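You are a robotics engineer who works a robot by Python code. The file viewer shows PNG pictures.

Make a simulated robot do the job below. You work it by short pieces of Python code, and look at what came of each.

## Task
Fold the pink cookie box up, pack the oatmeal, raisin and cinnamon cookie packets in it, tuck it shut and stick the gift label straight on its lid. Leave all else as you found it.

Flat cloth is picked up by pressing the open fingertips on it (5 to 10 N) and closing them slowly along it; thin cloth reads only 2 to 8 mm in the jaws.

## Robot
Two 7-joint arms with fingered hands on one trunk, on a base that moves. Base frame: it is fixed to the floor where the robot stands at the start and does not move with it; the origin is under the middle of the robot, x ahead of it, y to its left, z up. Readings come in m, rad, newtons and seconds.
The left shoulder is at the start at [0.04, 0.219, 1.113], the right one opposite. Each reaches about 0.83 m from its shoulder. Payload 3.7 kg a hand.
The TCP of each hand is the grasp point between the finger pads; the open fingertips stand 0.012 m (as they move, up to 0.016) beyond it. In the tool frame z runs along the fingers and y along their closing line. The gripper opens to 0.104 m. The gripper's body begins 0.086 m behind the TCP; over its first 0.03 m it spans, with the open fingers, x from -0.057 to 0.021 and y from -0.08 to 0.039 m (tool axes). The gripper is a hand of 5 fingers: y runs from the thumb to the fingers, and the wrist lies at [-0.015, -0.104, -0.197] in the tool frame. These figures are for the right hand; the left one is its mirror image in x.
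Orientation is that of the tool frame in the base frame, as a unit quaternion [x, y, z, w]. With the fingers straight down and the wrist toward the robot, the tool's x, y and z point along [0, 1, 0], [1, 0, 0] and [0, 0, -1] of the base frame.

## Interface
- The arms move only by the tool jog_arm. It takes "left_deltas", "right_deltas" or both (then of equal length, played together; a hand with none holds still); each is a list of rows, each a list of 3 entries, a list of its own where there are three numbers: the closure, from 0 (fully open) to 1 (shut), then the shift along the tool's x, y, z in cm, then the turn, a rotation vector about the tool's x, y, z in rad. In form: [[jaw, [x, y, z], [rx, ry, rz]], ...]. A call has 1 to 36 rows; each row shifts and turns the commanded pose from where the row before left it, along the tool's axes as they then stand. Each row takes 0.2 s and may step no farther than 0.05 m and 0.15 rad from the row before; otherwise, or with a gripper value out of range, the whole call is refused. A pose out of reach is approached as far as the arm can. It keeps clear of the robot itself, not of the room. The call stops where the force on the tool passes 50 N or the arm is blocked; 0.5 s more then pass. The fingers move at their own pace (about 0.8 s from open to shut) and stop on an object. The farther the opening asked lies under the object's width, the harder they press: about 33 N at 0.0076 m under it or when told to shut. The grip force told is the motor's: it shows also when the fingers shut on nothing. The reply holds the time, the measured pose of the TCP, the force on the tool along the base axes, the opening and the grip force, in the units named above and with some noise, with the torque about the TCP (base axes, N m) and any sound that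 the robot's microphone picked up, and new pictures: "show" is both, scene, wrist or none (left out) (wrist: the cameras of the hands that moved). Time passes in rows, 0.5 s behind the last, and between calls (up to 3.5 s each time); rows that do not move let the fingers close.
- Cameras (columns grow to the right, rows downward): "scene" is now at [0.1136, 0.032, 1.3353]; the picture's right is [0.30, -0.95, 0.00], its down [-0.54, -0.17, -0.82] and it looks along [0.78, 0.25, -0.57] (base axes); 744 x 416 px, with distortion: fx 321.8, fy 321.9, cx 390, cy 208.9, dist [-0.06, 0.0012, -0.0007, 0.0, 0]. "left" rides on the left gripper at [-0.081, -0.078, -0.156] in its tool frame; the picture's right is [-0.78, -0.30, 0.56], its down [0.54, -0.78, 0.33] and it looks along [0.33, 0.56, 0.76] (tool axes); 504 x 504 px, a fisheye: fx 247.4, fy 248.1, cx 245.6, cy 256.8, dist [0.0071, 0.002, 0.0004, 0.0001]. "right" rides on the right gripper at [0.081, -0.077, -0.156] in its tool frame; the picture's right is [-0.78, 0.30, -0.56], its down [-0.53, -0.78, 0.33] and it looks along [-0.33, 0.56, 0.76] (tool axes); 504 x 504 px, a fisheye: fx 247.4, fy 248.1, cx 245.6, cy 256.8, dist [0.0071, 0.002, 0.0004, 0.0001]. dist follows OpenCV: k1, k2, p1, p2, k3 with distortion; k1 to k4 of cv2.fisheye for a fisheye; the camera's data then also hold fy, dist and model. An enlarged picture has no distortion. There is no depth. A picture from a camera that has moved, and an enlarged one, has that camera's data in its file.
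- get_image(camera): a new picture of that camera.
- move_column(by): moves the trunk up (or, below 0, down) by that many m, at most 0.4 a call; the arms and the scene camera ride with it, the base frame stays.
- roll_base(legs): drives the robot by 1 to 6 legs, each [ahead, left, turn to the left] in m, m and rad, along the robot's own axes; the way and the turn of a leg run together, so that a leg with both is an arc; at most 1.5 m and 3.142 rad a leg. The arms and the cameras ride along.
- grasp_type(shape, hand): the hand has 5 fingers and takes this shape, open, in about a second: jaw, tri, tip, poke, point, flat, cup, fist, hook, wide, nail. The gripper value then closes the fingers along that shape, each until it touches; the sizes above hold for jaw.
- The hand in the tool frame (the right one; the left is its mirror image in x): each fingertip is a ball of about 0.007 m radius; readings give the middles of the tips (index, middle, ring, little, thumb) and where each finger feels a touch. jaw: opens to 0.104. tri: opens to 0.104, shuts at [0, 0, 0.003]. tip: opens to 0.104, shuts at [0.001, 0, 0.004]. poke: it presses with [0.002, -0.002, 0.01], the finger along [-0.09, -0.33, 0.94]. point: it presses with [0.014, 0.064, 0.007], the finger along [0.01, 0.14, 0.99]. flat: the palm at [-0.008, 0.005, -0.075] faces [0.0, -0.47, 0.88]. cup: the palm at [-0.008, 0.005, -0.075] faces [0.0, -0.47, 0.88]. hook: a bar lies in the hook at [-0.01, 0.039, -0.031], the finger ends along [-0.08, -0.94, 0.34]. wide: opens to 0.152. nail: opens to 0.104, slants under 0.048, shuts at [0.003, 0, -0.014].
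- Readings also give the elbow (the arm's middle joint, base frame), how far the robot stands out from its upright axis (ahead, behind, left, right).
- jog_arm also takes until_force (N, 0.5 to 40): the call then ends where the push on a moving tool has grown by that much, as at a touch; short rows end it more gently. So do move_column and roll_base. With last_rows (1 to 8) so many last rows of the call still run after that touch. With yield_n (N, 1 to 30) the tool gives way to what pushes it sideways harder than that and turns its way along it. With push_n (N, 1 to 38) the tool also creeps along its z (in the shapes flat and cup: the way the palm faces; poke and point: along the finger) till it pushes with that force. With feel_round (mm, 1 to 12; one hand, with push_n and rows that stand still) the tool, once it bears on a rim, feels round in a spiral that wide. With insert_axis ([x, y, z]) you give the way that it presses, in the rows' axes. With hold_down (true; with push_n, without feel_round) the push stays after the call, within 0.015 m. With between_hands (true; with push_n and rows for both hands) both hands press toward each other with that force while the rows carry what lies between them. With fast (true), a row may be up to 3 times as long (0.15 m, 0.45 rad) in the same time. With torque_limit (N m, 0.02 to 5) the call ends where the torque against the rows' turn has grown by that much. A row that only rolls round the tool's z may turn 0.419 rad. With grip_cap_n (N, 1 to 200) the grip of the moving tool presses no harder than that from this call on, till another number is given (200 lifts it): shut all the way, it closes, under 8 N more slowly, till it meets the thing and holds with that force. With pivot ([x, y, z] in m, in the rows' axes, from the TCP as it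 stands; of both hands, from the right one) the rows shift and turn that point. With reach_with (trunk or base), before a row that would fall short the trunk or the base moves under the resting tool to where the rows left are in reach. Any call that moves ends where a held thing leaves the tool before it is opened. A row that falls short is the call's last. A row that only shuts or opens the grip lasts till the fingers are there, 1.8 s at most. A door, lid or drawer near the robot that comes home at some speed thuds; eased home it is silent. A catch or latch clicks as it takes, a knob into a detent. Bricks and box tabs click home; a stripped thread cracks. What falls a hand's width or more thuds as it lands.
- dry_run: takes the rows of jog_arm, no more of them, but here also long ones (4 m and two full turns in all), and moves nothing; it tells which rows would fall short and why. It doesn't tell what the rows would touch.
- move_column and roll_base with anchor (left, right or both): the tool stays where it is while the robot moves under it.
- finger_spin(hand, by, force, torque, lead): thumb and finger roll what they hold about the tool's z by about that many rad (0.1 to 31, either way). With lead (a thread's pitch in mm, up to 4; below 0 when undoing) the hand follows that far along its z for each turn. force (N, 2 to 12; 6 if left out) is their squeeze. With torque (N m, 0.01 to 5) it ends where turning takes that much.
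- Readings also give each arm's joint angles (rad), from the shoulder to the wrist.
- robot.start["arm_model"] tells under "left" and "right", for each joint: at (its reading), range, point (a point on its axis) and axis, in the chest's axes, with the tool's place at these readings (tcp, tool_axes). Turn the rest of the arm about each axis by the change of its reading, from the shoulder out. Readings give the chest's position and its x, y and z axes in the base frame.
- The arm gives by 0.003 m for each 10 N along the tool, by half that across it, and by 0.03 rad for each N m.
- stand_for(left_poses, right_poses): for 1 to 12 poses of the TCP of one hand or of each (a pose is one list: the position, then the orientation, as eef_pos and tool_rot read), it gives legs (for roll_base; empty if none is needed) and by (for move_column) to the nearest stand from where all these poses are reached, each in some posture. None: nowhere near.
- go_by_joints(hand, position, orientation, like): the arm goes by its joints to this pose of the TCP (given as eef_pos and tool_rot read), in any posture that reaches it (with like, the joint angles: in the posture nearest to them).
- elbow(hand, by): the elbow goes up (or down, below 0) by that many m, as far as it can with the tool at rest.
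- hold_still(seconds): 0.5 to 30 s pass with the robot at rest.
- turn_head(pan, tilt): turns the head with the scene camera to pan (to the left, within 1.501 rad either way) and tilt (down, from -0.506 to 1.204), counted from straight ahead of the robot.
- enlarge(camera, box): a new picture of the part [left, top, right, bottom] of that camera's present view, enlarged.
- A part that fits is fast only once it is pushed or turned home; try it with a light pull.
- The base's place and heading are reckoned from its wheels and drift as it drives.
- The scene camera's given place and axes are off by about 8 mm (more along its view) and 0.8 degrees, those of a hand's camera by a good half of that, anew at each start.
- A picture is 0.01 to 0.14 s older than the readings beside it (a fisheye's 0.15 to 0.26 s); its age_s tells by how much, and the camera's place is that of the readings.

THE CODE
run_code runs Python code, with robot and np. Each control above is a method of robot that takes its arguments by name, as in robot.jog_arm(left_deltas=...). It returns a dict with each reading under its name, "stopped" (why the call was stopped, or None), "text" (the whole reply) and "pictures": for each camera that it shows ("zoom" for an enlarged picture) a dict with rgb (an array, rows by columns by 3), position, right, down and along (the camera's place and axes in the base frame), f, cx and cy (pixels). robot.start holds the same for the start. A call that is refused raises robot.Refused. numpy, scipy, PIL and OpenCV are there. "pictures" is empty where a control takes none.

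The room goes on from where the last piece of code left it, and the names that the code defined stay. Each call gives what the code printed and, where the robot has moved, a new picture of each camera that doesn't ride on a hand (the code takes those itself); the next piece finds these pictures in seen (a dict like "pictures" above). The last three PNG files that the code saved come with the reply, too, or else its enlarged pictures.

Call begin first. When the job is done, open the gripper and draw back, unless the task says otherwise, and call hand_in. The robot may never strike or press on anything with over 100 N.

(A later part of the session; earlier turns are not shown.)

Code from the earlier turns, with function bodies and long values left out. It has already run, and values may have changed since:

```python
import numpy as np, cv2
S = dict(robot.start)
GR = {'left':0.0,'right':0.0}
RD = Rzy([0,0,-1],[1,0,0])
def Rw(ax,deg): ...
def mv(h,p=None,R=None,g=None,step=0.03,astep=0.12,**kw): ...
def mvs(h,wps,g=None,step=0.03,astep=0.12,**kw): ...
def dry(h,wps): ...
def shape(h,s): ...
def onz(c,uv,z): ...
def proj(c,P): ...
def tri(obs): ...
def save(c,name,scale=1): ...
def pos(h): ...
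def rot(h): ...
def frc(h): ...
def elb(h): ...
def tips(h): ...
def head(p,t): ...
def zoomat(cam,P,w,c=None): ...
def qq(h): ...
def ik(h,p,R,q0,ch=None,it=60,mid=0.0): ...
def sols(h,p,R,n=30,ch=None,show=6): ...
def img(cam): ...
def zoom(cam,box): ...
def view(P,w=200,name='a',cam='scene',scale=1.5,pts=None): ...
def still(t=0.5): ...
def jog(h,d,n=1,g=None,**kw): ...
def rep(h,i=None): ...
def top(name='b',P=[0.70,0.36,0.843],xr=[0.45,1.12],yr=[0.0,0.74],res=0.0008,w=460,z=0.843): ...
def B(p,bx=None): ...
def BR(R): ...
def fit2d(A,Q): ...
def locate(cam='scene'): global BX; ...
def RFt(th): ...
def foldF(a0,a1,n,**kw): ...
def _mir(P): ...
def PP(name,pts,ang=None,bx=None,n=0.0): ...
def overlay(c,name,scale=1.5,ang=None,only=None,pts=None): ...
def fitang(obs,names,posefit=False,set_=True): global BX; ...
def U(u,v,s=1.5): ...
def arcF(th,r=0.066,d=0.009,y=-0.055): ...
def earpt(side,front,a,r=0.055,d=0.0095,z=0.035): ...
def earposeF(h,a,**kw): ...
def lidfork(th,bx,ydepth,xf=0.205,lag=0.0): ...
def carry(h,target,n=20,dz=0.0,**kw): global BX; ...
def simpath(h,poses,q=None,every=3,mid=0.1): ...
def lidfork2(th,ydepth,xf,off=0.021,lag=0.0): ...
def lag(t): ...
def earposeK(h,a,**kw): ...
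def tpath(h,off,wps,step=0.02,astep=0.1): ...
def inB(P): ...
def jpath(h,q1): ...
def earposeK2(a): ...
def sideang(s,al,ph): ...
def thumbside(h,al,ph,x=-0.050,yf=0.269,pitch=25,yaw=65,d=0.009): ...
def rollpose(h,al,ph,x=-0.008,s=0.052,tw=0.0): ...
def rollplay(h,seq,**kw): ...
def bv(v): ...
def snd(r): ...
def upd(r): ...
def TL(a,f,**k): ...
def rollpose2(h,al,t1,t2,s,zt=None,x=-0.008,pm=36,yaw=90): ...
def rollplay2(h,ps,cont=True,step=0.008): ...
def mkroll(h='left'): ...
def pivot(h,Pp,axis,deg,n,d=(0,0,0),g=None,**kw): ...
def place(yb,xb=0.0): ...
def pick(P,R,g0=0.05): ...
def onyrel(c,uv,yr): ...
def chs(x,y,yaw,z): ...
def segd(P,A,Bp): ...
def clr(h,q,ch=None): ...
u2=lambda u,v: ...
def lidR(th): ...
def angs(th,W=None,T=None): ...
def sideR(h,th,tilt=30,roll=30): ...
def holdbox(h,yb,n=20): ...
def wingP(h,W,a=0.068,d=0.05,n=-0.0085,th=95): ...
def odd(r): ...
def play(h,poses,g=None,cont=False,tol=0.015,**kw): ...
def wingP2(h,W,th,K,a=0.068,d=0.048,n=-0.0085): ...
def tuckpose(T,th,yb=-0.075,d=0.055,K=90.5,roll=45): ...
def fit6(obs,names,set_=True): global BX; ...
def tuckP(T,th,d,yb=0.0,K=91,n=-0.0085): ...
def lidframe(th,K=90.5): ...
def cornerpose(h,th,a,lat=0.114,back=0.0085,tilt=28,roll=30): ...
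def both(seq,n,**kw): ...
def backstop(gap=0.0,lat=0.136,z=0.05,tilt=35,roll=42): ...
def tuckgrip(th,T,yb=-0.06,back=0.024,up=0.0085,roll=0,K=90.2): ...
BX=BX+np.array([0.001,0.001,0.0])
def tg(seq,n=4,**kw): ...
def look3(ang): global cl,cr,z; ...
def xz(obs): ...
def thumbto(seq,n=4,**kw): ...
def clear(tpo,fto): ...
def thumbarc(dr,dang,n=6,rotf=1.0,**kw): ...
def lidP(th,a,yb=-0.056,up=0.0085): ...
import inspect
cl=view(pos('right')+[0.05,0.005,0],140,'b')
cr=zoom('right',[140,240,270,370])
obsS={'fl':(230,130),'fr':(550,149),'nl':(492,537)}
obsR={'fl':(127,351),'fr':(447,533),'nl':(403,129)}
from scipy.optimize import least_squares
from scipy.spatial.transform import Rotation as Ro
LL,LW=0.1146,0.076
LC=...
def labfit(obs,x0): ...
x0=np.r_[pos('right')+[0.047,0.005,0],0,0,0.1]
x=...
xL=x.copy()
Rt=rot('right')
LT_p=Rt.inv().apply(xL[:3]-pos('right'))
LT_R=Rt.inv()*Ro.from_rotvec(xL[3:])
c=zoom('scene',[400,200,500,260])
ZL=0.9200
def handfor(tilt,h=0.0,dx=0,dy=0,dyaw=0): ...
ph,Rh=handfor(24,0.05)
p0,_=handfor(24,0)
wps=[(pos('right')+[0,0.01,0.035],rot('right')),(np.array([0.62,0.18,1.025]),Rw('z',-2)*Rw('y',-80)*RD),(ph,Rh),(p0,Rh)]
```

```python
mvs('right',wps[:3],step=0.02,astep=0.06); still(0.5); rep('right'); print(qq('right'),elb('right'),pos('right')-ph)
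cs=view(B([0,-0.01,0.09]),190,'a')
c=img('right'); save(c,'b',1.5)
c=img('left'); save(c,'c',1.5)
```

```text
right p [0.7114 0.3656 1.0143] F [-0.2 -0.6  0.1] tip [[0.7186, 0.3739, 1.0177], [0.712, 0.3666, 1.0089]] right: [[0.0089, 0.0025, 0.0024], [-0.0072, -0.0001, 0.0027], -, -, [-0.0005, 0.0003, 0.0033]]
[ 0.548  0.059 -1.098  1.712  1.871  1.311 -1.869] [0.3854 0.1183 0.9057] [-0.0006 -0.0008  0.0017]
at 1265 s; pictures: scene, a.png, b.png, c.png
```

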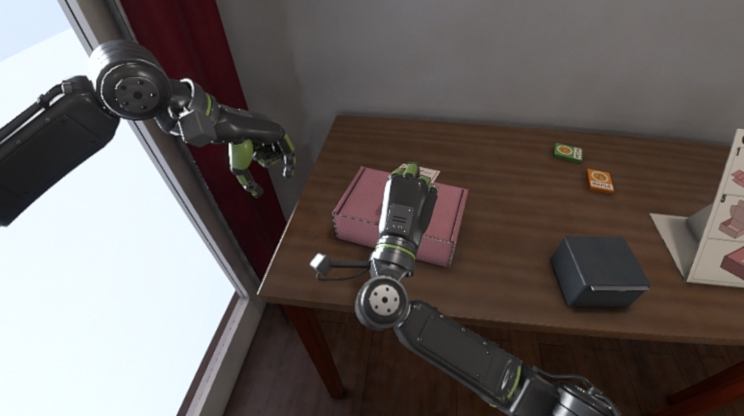

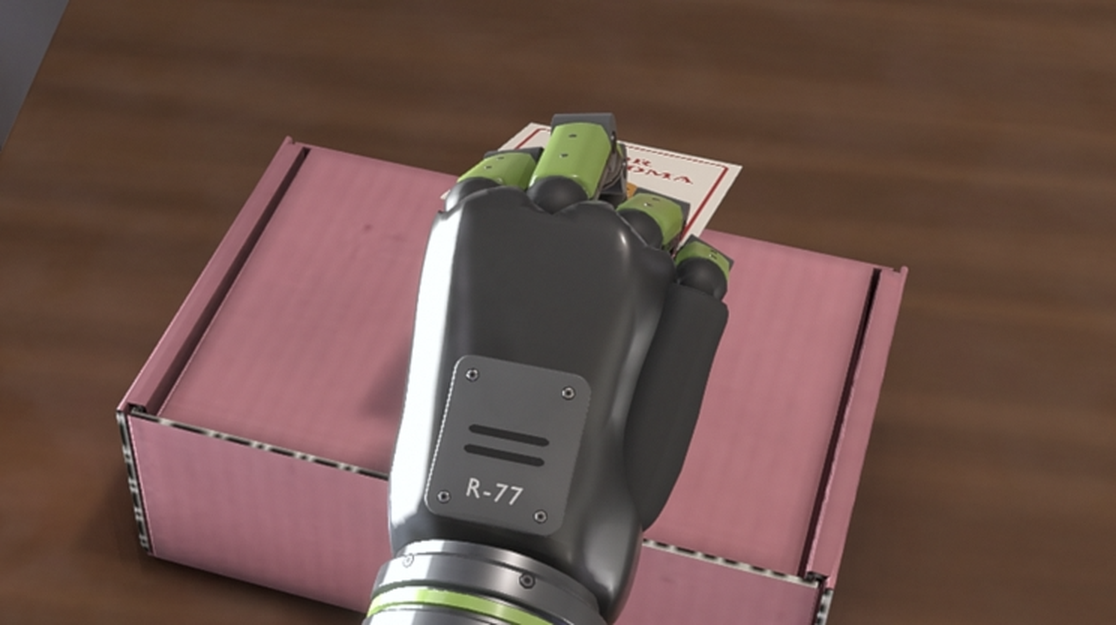

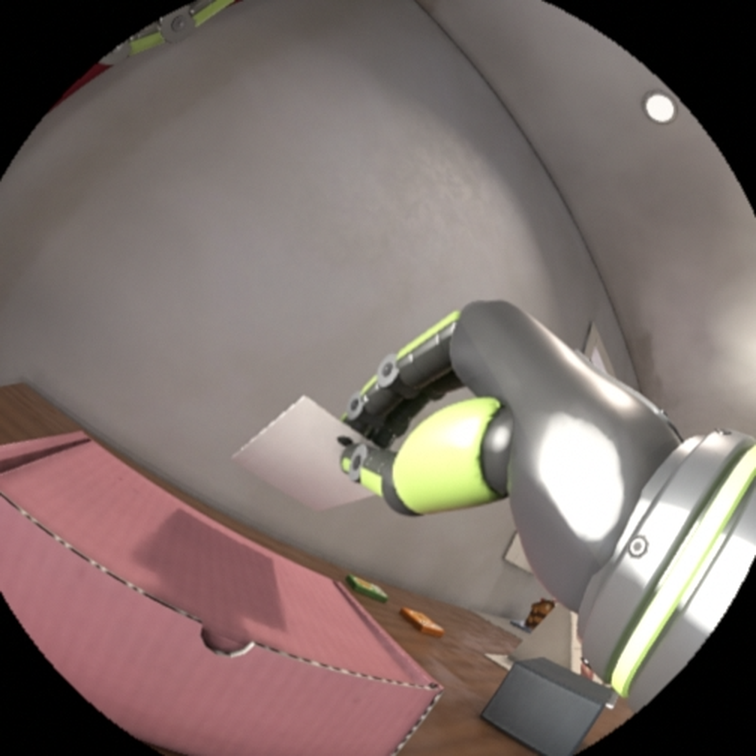

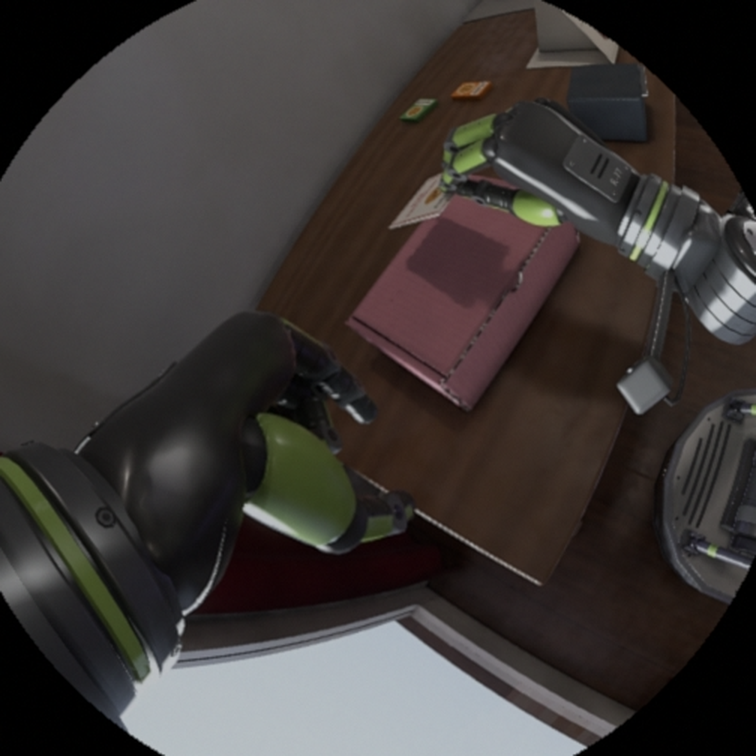

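```python
shape('left','poke'); print(S['left_fingertips'], GR['left'])
offL=np.array(S['left_fingertips'][0])
pin=B([0.045,-0.0205,0]); pin[2]=0.935
for yaw in (-55,-70,-85):
    R=Rw('z',yaw)*Rw('y',-20)*RD
    w=[(pin+[-0.04,0.12,0.10]-R.apply(offL),R),(pin+[0,0,0.05]-R.apply(offL),R),(pin-R.apply(offL),R)]
    print(yaw); dry('left',w); simpath('left',w,every=2)
    print('cam',pin-R.apply(offL)+R.apply([-0.081,-0.078,-0.156]))
```

```text
[[-0.0016, 0.0062, 0.0053], [0.0093, -0.0026, -0.042], [0.0248, -0.0072, -0.0522], [0.0371, -0.0086, -0.0559], [-0.0102, -0.0002, -0.0394]] 0.0
-55
0 [ 1.24  0.76 -1.01  1.48  1.69 -0.94 -0.46] e 0.000 elb [0.42 0.76 1.11] wr [0.67 0.63 1.19]
2 [ 1.15  0.41 -1.11  1.23  1.48 -0.74 -0.44] e 0.000 elb [0.47 0.67 1.06] wr [0.71 0.51 1.09]
cam [0.6532 0.4182 1.0578]
-70
0 [ 1.26  0.65 -0.95  1.23  1.9  -1.17 -0.86] e 0.000 elb [0.45 0.74 1.11] wr [0.71 0.64 1.19]
2 [ 1.16  0.29 -0.97  0.94  1.74 -1.   -0.96] e 0.000 elb [0.48 0.64 1.07] wr [0.75 0.52 1.09]
cam [0.6747 0.4527 1.0578]
-85
0 [ 1.34  0.5  -0.95  0.9   2.01 -1.45 -1.18] e 0.000 elb [0.47 0.7  1.12] wr [0.76 0.65 1.19]
2 [ 1.3   0.08 -0.9   0.4   1.85 -1.32 -1.43] e 0.000 elb [0.51 0.57 1.11] wr [0.8  0.53 1.09]
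cam [0.7045 0.4806 1.0578]
at 1266 s; pictures: scene
```

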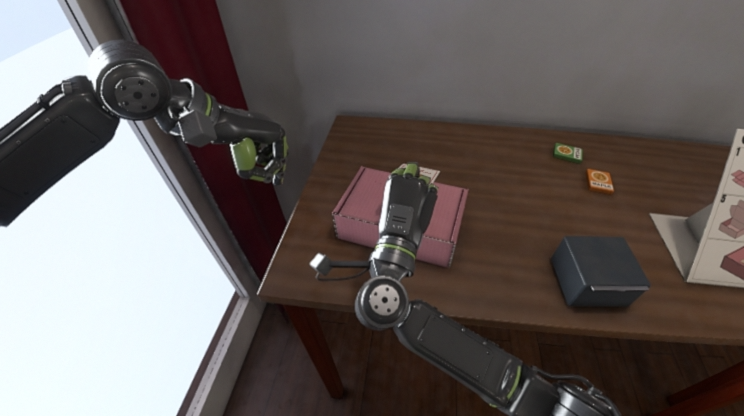

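```python
ph,Rh=handfor(24,0.012)
mv('right',ph,Rh,step=0.008); still(0.5); rep('right'); print(pos('right')-ph)
RLp=Rw('z',-72)*Rw('y',-20)*RD
w=[(pin+[-0.03,0.13,0.11]-RLp.apply(offL),RLp),(pin+[0.0,0.07,0.08]-RLp.apply(offL),RLp)]
print(dry('left',w))
mvs('left',w,step=0.02,astep=0.08); still(0.5); rep('left',0); print(qq('left'))
c=img('left'); save(c,'a',1.5)
czl=zoomat('left',B([0.0,-0.01,0.08]),230); save(czl,'b',1.5)
czr=zoom('right',[90,230,330,420]); save(czr,'c',1.5)
```

```text
right p [0.7127 0.3687 0.9745] F [-0.5  0.2 -0.7] tip [[0.7199, 0.3769, 0.9778], [0.7133, 0.3696, 0.9691]] right: [[0.0095, 0.0012, 0.0027], [-0.0067, -0.0004, 0.0026], -, -, [0.0003, -0.0004, 0.0035]]
[ 0.0006  0.0023 -0.0001]
every row is in reach
left fingertips at the last pose, as now bent (base frame): [[0.553, 0.71, 1.015], [0.548, 0.732, 1.061], [0.556, 0.748, 1.068], [0.563, 0.76, 1.073], [0.538, 0.721, 1.056]]
left p [0.7959 0.4279 1.0194] F [-0.5 -0.3 -0.1] tip [0.7937 0.4267 1.0163] 
[ 1.314  0.431 -0.997  0.965  1.887 -1.168 -0.96 ]
at 1273 s; pictures: scene, a.png, b.png, c.png
```

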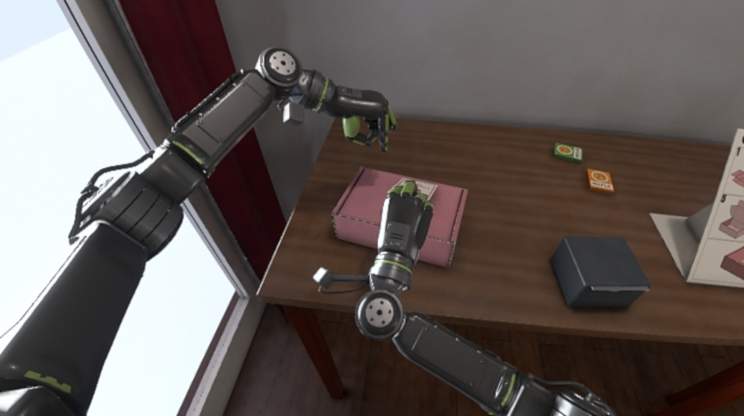

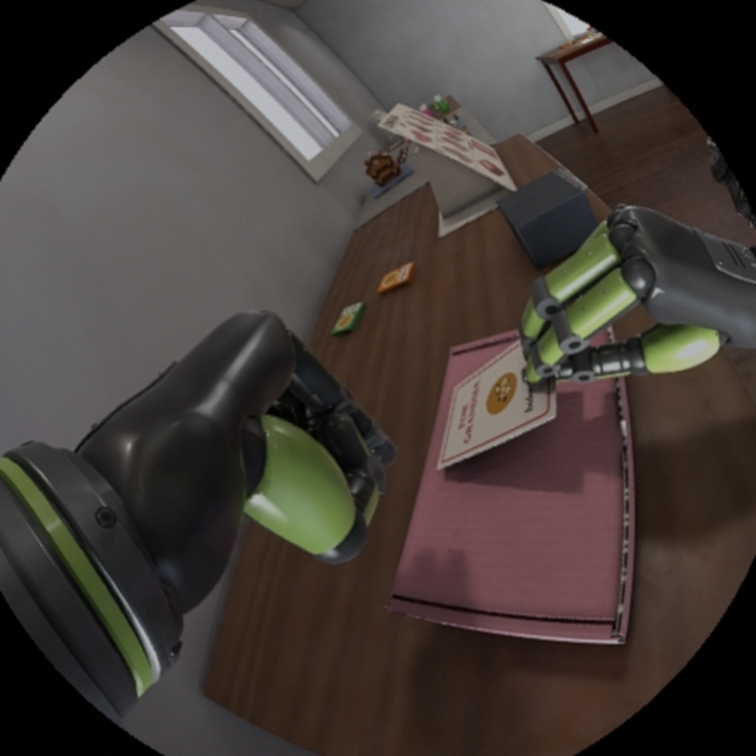

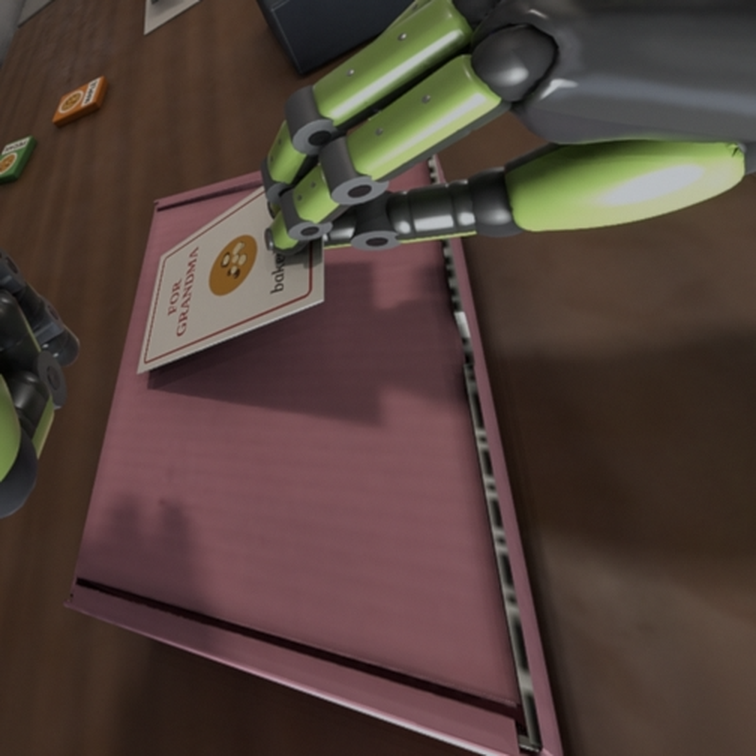

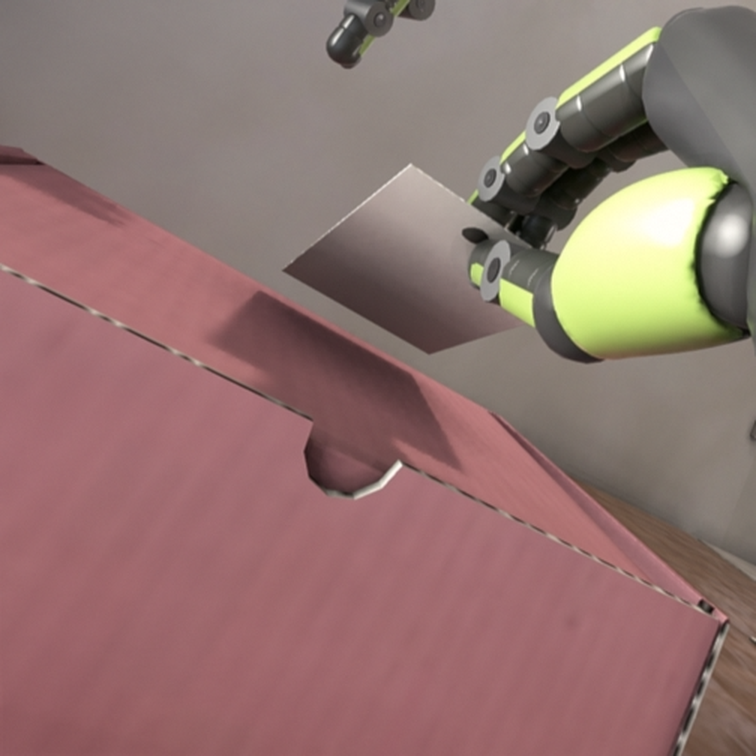

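```python
def labpred():
    c=pos('right')+rot('right').apply(LT_p); R=rot('right')*LT_R
    return {k:c+R.apply(v) for k,v in LC.items()},np.r_[c,R.as_rotvec()]
Lp,x0=labpred(); print({k:inB(v).round(4).tolist() for k,v in Lp.items()})
def rel2box(x):
    return inB(x[:3]).round(4),(Ro.from_euler('z',-BX[2])*Ro.from_rotvec(x[3:])).as_euler('ZYX',degrees=True).round(1)
print('pred',rel2box(x0))
oL={'fl':(137,373),'fr':(161,256),'nl':(324,302)}
oR={'fl':(283,270),'fr':(430,353),'nl':(411,164)}
for o in ([(czl,oL)],[(czr,oR)],[(czl,oL),(czr,oR)]):
    x,e=labfit(o,x0); print(rel2box(x),round(e,2))
for nm,uv in (('bl',(67,603)),('br',(154,201)),('fr',(431,158)),('lidbl',(77,580)),('lidbr',(158,210)),('lidfl',(516,703))):
    print(nm,inB(onz(czl,U(*uv),0.920)).round(4))
cs=view(B([0,-0.0,0.08]),170,'a')
overlay(czl,'b',pts=list(Lp.values()))
overlay(czr,'c',pts=list(Lp.values()))
```

```text
{'fl': [0.0578, 0.0187, 0.0886], 'fr': [0.0571, -0.0573, 0.0891], 'nl': [-0.0468, 0.02, 0.1354], 'nr': [-0.0475, -0.056, 0.1359]}
pred (array([ 0.0052, -0.0187,  0.1122]), array([-0.7, 24.1, -0.4]))
(array([ 0.0067, -0.0215,  0.1108]), array([-0.6, 24.9, -0.5])) 0.0
(array([ 0.0067, -0.0228,  0.1125]), array([-0.5, 25.4, -0.4])) 0.0
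(array([ 0.006 , -0.0219,  0.112 ]), array([-0.6, 25.1, -0.4])) 6.95
bl [0.0779 0.1221 0.077 ]
br [ 0.0807 -0.1206  0.077 ]
fr [-0.0747 -0.096   0.077 ]
lidbl [0.0753 0.1125 0.077 ]
lidbr [ 0.0756 -0.1106  0.077 ]
lidfl [-0.0732  0.1099  0.077 ]
at 1273 s; pictures: a.png, b.png, c.png
```

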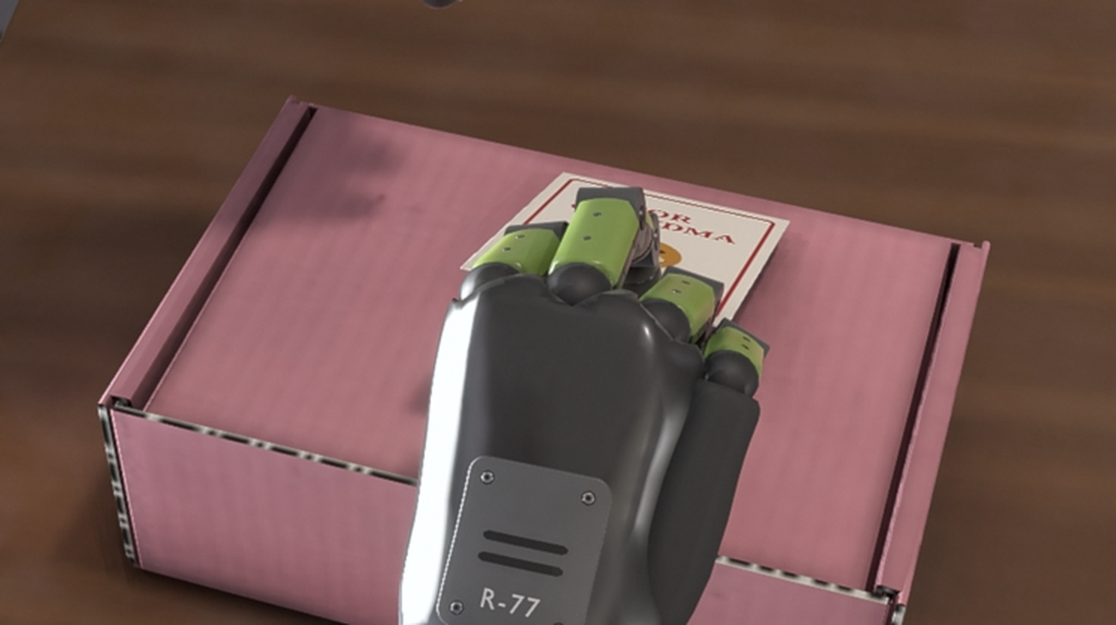

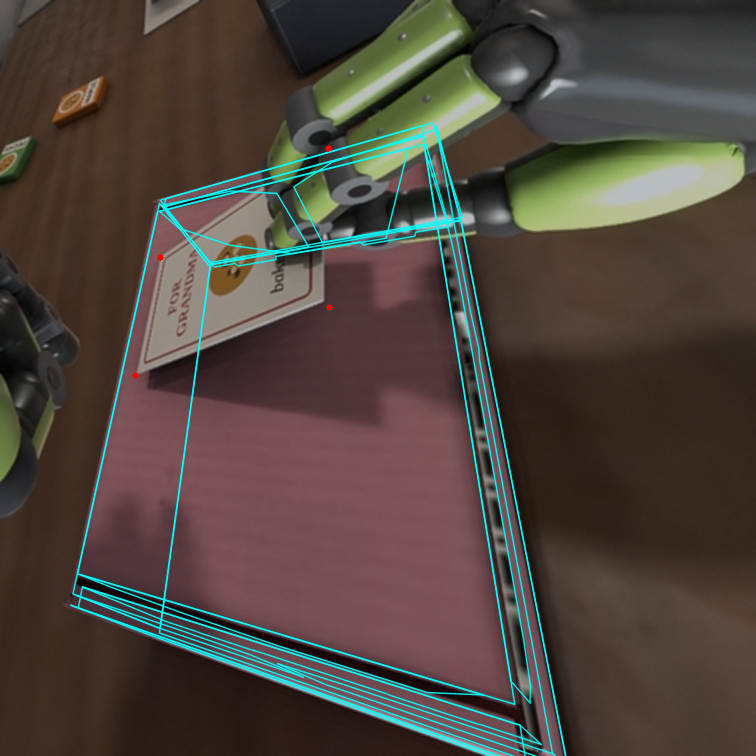

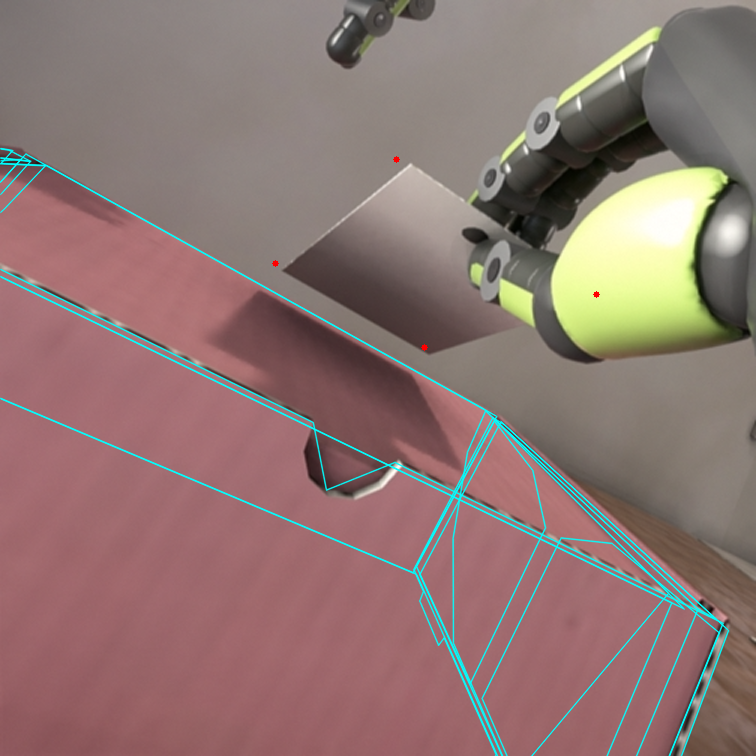

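```python
pt=pos('right')+bv([-0.0005,0.0008,0])+[0,0,-0.0115]
Rt=Rw('z',0.5)*rot('right')
mv('right',pt,Rt,step=0.003); still(0.5); rep('right'); print(pos('right')-pt)
czl=zoomat('left',B([0.0,-0.02,0.09]),130); save(czl,'b',1.5)
czr=zoom('right',[130,250,290,400]); save(czr,'c',1.5)
cs=view(B([0,-0.0,0.08]),170,'a')
```

```text
right p [0.7128 0.3683 0.964 ] F [-0.7 -0.9  0.1] tip [[0.7199, 0.3766, 0.9674], [0.7134, 0.3692, 0.9586]] right: [[0.009, 0.0009, 0.0032], [-0.0062, 0.0002, 0.0025], -, -, [0.0001, 0.0, 0.0023]]
[ 0.0005 -0.0013  0.0009]
at 1274 s; pictures: scene, b.png, c.png, a.png
```

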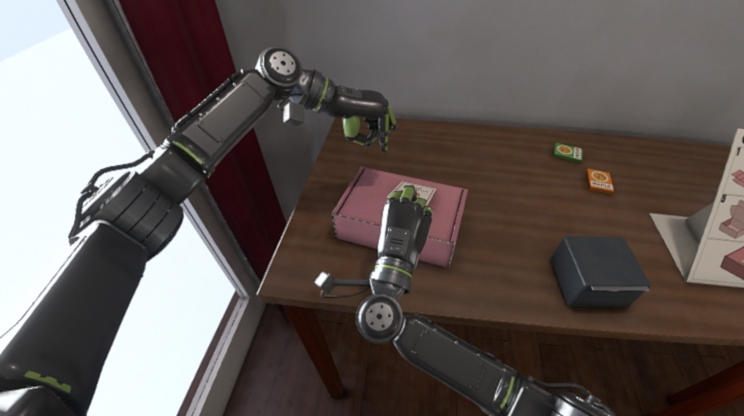

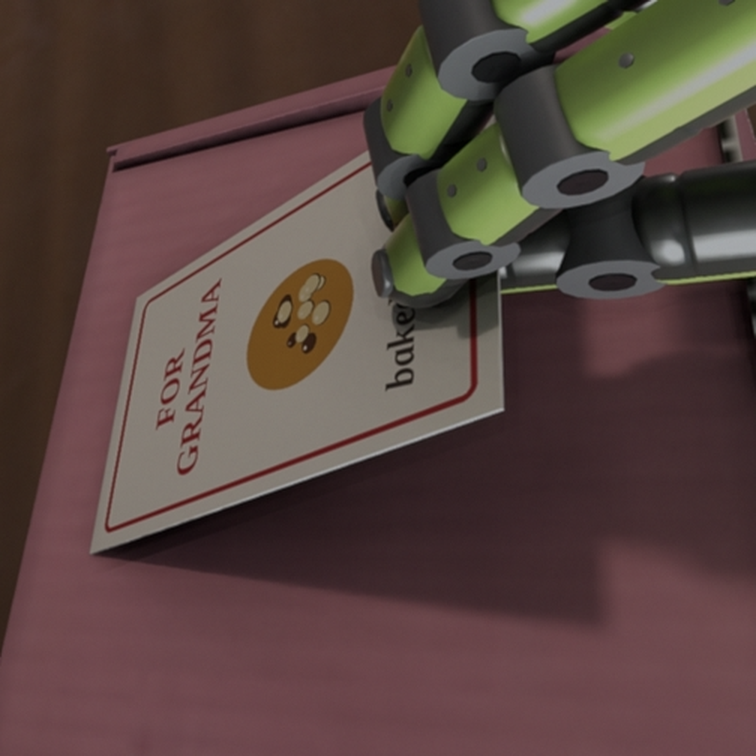

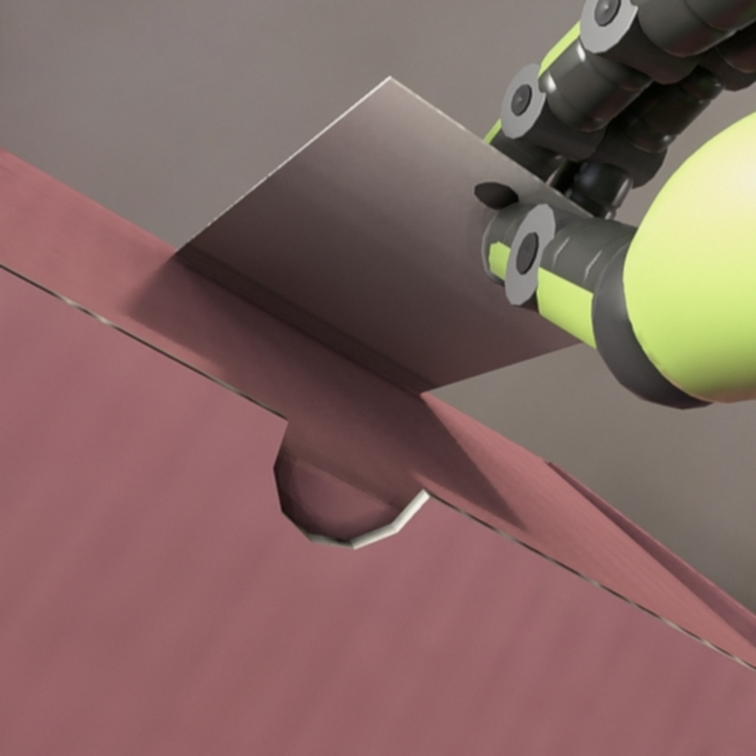

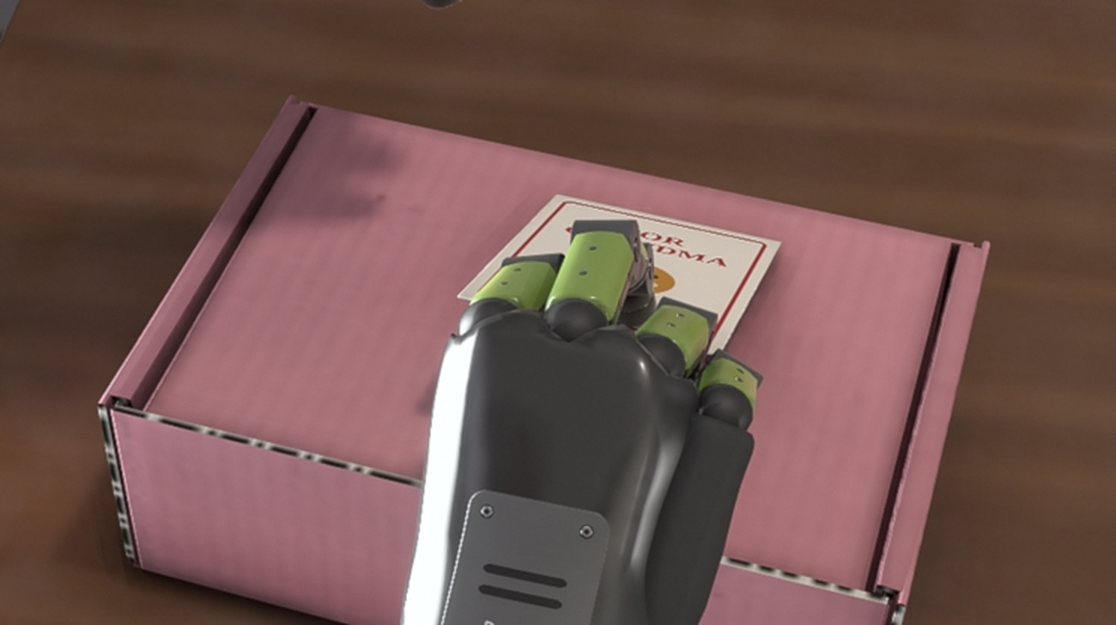

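```python
def ang2(a,b): 
    d=a-b; return np.degrees(np.arctan2(-d[0],d[1])).round(2)
a=inB(onz(cs,U(557,194),0.9205)); b=inB(onz(cs,U(781,241),0.9205)); print('scene',a.round(4),b.round(4),ang2(a,b))
a=inB(onz(cs,U(317,108),0.920)); b=inB(onz(cs,U(951,242),0.920)); print('scene lid back',a.round(4),b.round(4),ang2(a,b))
a=inB(onz(czl,U(90,553),0.9205)); b=inB(onz(czl,U(137,298),0.9205)); print('left',a.round(4),b.round(4),ang2(a,b))
a=inB(onz(czl,U(2,640),0.920)); b=inB(onz(czl,U(114,171),0.920)); print('left lid back',a.round(4),b.round(4),ang2(a,b))
x,e=labfit([(czl,{'fl':(90,553),'fr':(137,298),'nl':(505,409)}),(cs,{'fl':(557,194),'fr':(781,241),'nl':(457,297)})],labpred()[1]); print(rel2box(x),e)
# ball centre over a point 13 mm from the far edge
th=np.radians(25); s=0.013
pin=B([0.057-s*np.cos(th)+0.007*np.sin(th),-0.0215,0]); pin[2]=0.9205+s*np.sin(th)+0.007*np.cos(th); print(pin)
w=[(pin+[0.005,0.02,0.05]-RLp.apply(offL),RLp),(pin+[0,0,0.02]-RLp.apply(offL),RLp)]
mvs('left',w,step=0.012); still(0.5); rep('left',0); print(tips('left')[0]-pin)
c=img('left'); save(c,'a',1.5)
cs2=view(B([0,0.03,0.13]),240,'b')
```

```text
scene [0.0568 0.0183 0.0775] [ 0.0575 -0.0575  0.0775] 0.5
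scene lid back [0.0747 0.1108 0.077 ] [ 0.0749 -0.1101  0.077 ] 0.07
left [0.058  0.019  0.0775] [ 0.0585 -0.0566  0.0775] 0.4
left lid back [0.0784 0.0411 0.077 ] [ 0.076  -0.1093  0.077 ] -0.9
(array([ 0.0067, -0.0196,  0.1005]), array([ 0.3, 24.6, -0.1])) 1.2185584920455415
[0.7982 0.3522 0.9323]
left p [0.7956 0.362  0.9523] F [-0.7  0.2 -0.1] tip [0.7934 0.3608 0.9492] 
[-0.0048  0.0087  0.0168]
at 1277 s; pictures: scene, a.png, b.png
```

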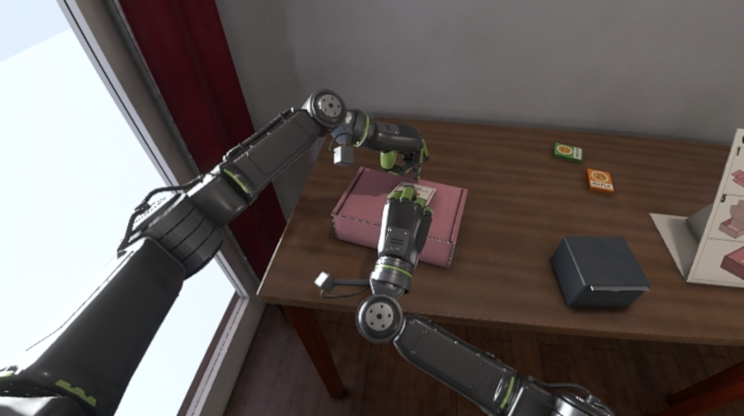

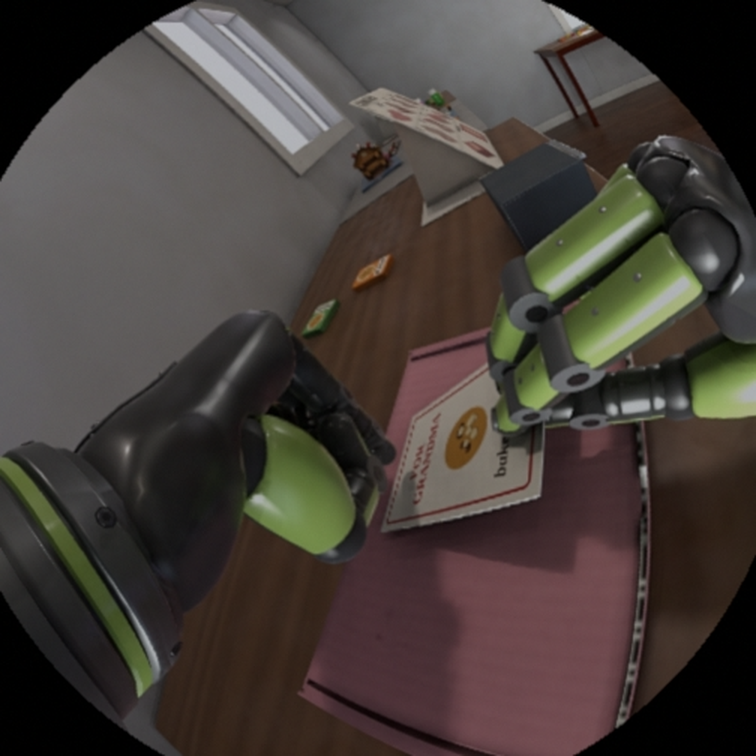

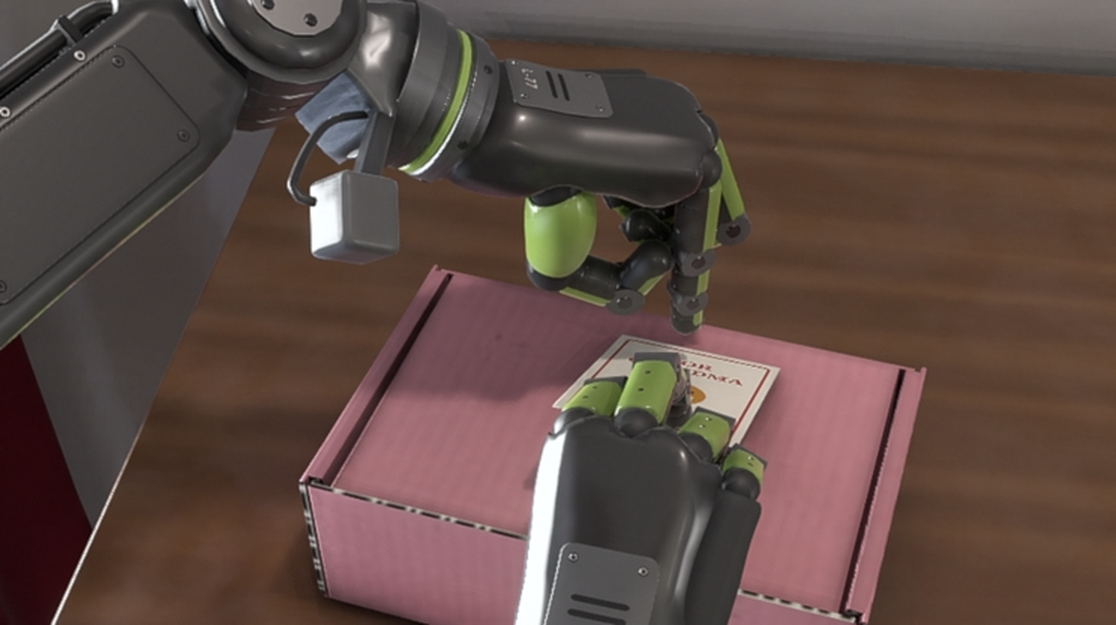

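```python
print(S['left_fingertips'][0]); offL=np.array(S['left_fingertips'][0])
print(tri([(cs2,U(686,320)),(c,U(386,451))]), tips('left')[0])
d=pin+[-0.001,0,0.008]-tips('left')[0]; jog('left',d,3); still(0.5); print(tips('left')[0]-pin, frc('left'))
r=jog('left',[0,0,-0.012],12,until_force=1.5); still(0.6); rep('left',0); rep('right'); print(tips('left')[0]-pin, S['left_mean force'])
czl=zoomat('left',B([0.0,-0.02,0.09]),200); save(czl,'a',1.5)
cs2=view(B([0,0.0,0.1]),140,'b')
```

```text
[-0.0024, -0.0006, 0.0031]
(array([0.7926, 0.3595, 0.9513]), array([0.0003, 0.0003])) [0.7934 0.3608 0.9492]
[-0.0008  0.0006  0.0091] [-0.1211 -0.2745  0.    ]
left p [0.8005 0.351  0.9343] F [-0.1 -0.8 -0.2] tip [0.7984 0.3498 0.9312] 
right p [0.7129 0.3679 0.9641] F [0.1 0.5 0. ] tip [[0.72, 0.3763, 0.9675], [0.7135, 0.3689, 0.9587]] right: [[0.0095, 0.0006, 0.0032], [-0.0069, -0.0002, 0.0028], -, -, [-0.0001, 0.0002, 0.0033]]
[ 0.0002 -0.0024 -0.0012] [0.09, 0.01, -0.31]
at 1282 s; pictures: scene, a.png, b.png
```

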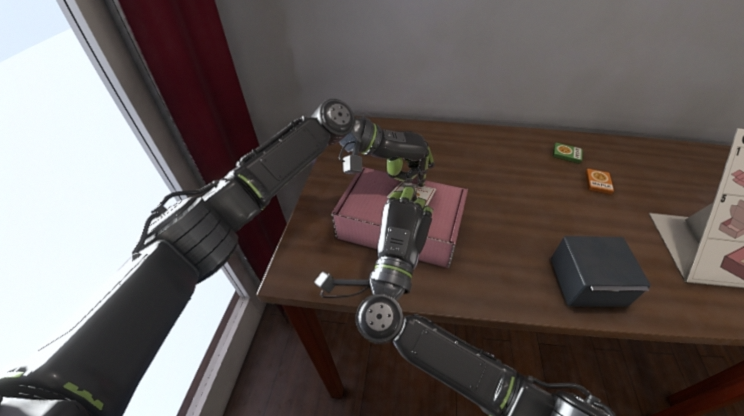

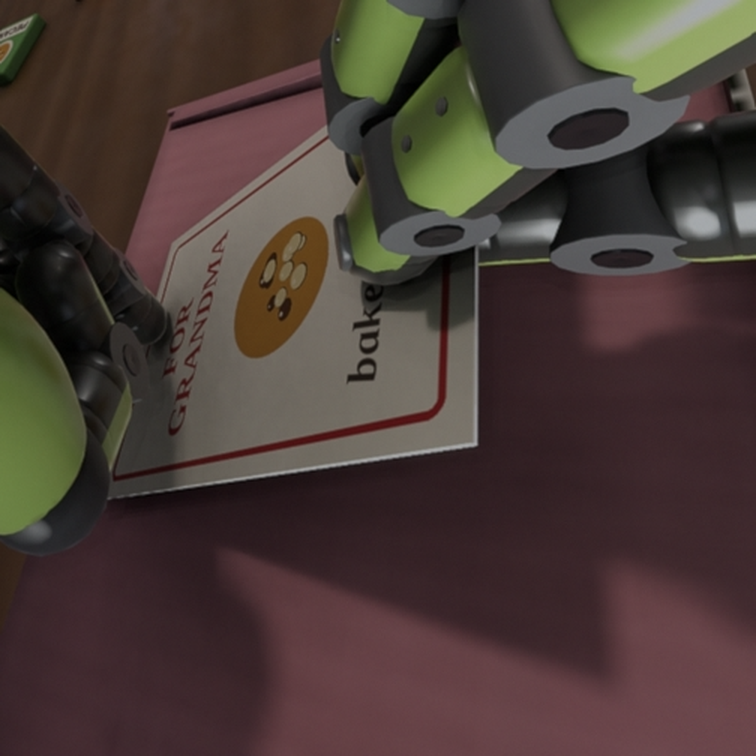

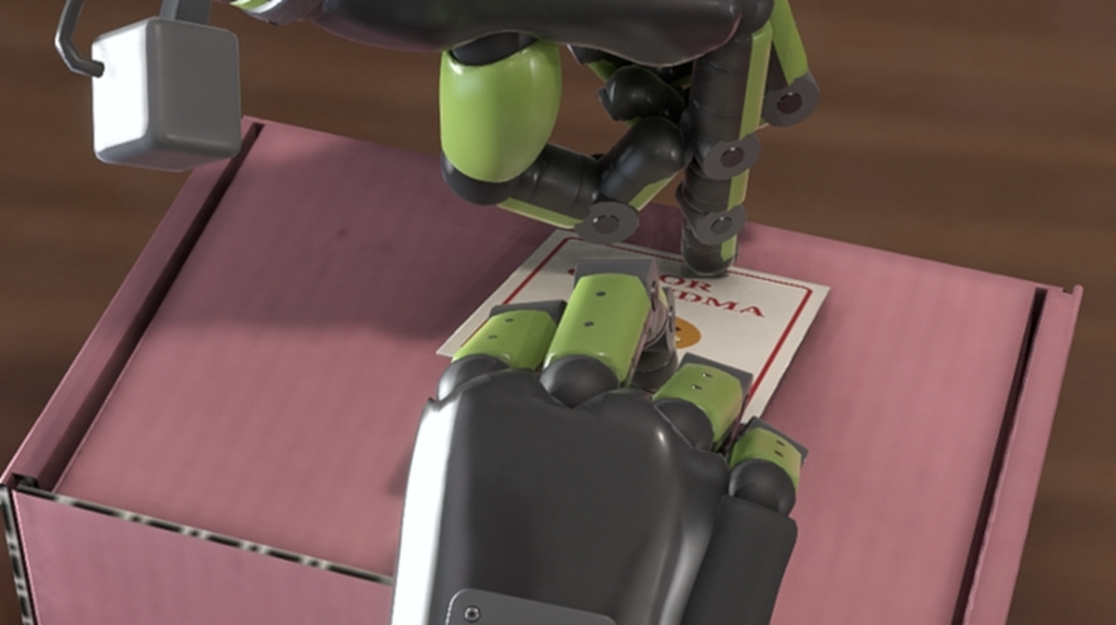

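```python
r=upd(robot.jog_arm(left_deltas=[[GR['left'],[0,0,0],[0,0,0]]]*8,push_n=3,hold_down=True)); print(r['stopped']); print(r['text'][:300])
rep('left',0); rep('right'); print(tips('left')[0]-pin, S.get('left_mean force'))
czl=zoomat('left',B([0.0,-0.02,0.09]),200); save(czl,'a',1.5)
cs2=view(B([0,0.0,0.1]),140,'b')
```

```text
None
clock: 1284.1
left_eef_pos: [0.5919, 0.6441, 0.9328]
left_tool_rot: [0.92, 0.35, 0.065, 0.164]
left_contact_force: [0.6, 1.2, 3.7]
left_mean force: [0.29, 0.86, 2.31]
left_still pressing with: 3
left_moment: [-0.02, -0.02, 0.01]
left_finger_gap: 0.0
left_gripper_force: 0.0
left_shape: poke
left_fing
left p [0.8015 0.3505 0.9328] F [1.  0.9 3.7] tip [0.8004 0.3476 0.931 ] left: [[-0.0036, -0.0003, 0.009], -, -, -, -]
right p [0.7128 0.3679 0.9641] F [-0.5  0.6 -0.6] tip [[0.7199, 0.3763, 0.9675], [0.7134, 0.3689, 0.9587]] right: [[0.0093, 0.0, 0.0031], [-0.007, -0.0002, 0.0034], -, -, [0.0002, 0.0002, 0.003]]
[ 0.0022 -0.0045 -0.0013] [0.29, 0.86, 2.31]
at 1284 s; pictures: scene, a.png, b.png
```

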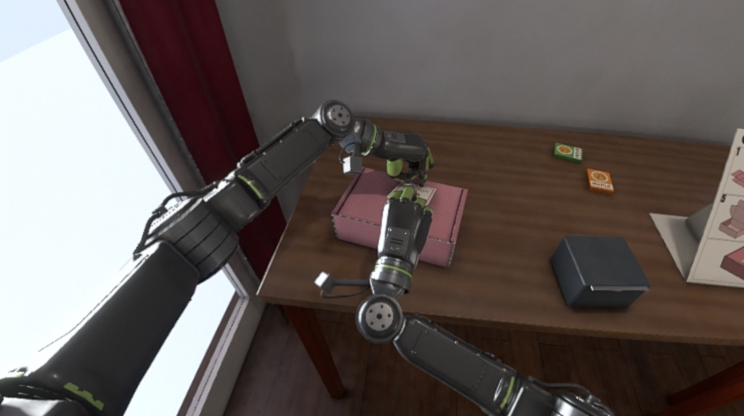

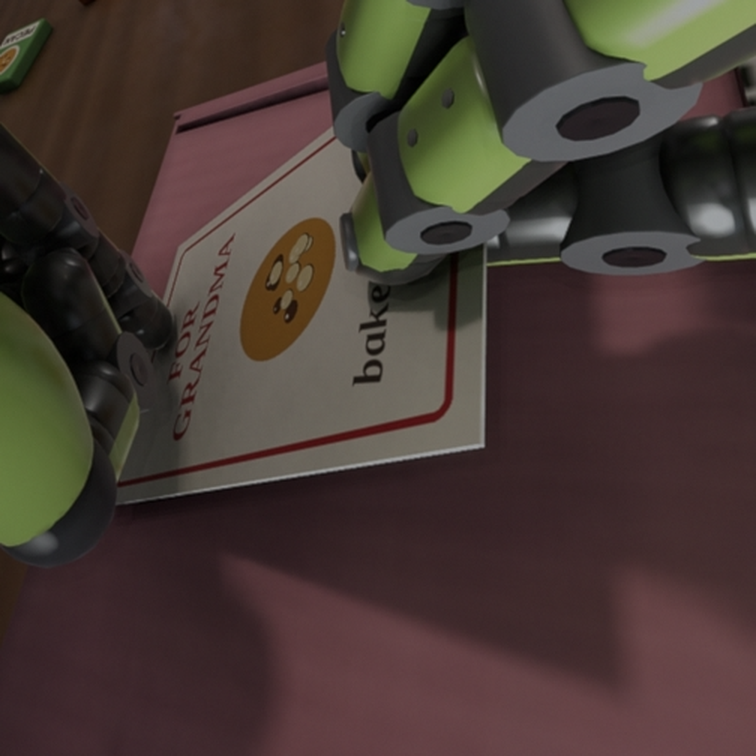

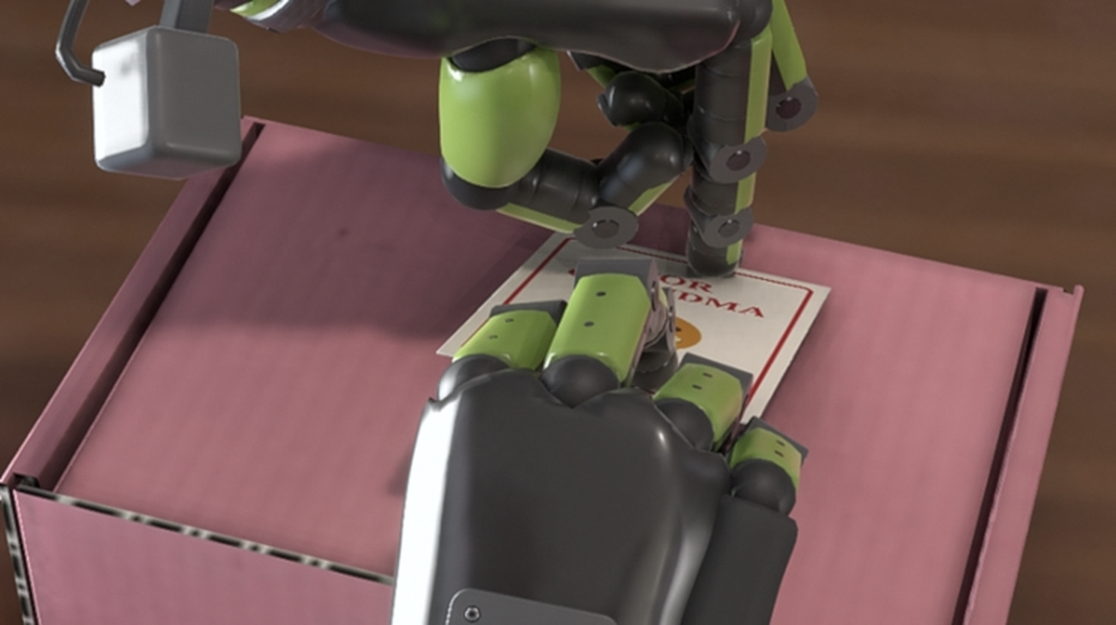

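```python
print(GR['right'])
rows=[[g,[0,0,0],[0,0,0]] for g in (0.95,0.92,0.89,0.86,0.86)]
r=upd(robot.jog_arm(right_deltas=rows)); GR['right']=0.86; print(r['stopped']); still(0.8)
rep('left',0); rep('right'); print(S['right_finger_gap'], S.get('left_still pressing with'))
czl=zoomat('left',B([0.0,-0.02,0.09]),200); save(czl,'a',1.5)
cs2=view(B([0,0.0,0.1]),140,'b')
czr=zoom('right',[130,250,310,420]); save(czr,'c',1.5)
```

```text
1.0
None
left p [0.8006 0.3503 0.9301] F [1.6 0.2 2.3] tip [0.7997 0.3492 0.9275] left: [[-0.0048, -0.0013, 0.0081], -, -, -, -]
right p [0.7128 0.3678 0.9641] F [ 0.2  0.2 -0.4] tip [[0.7227, 0.3763, 0.9761], [0.7097, 0.3671, 0.9484]] 
0.0172 3
at 1287 s; pictures: scene, a.png, b.png, c.png
```

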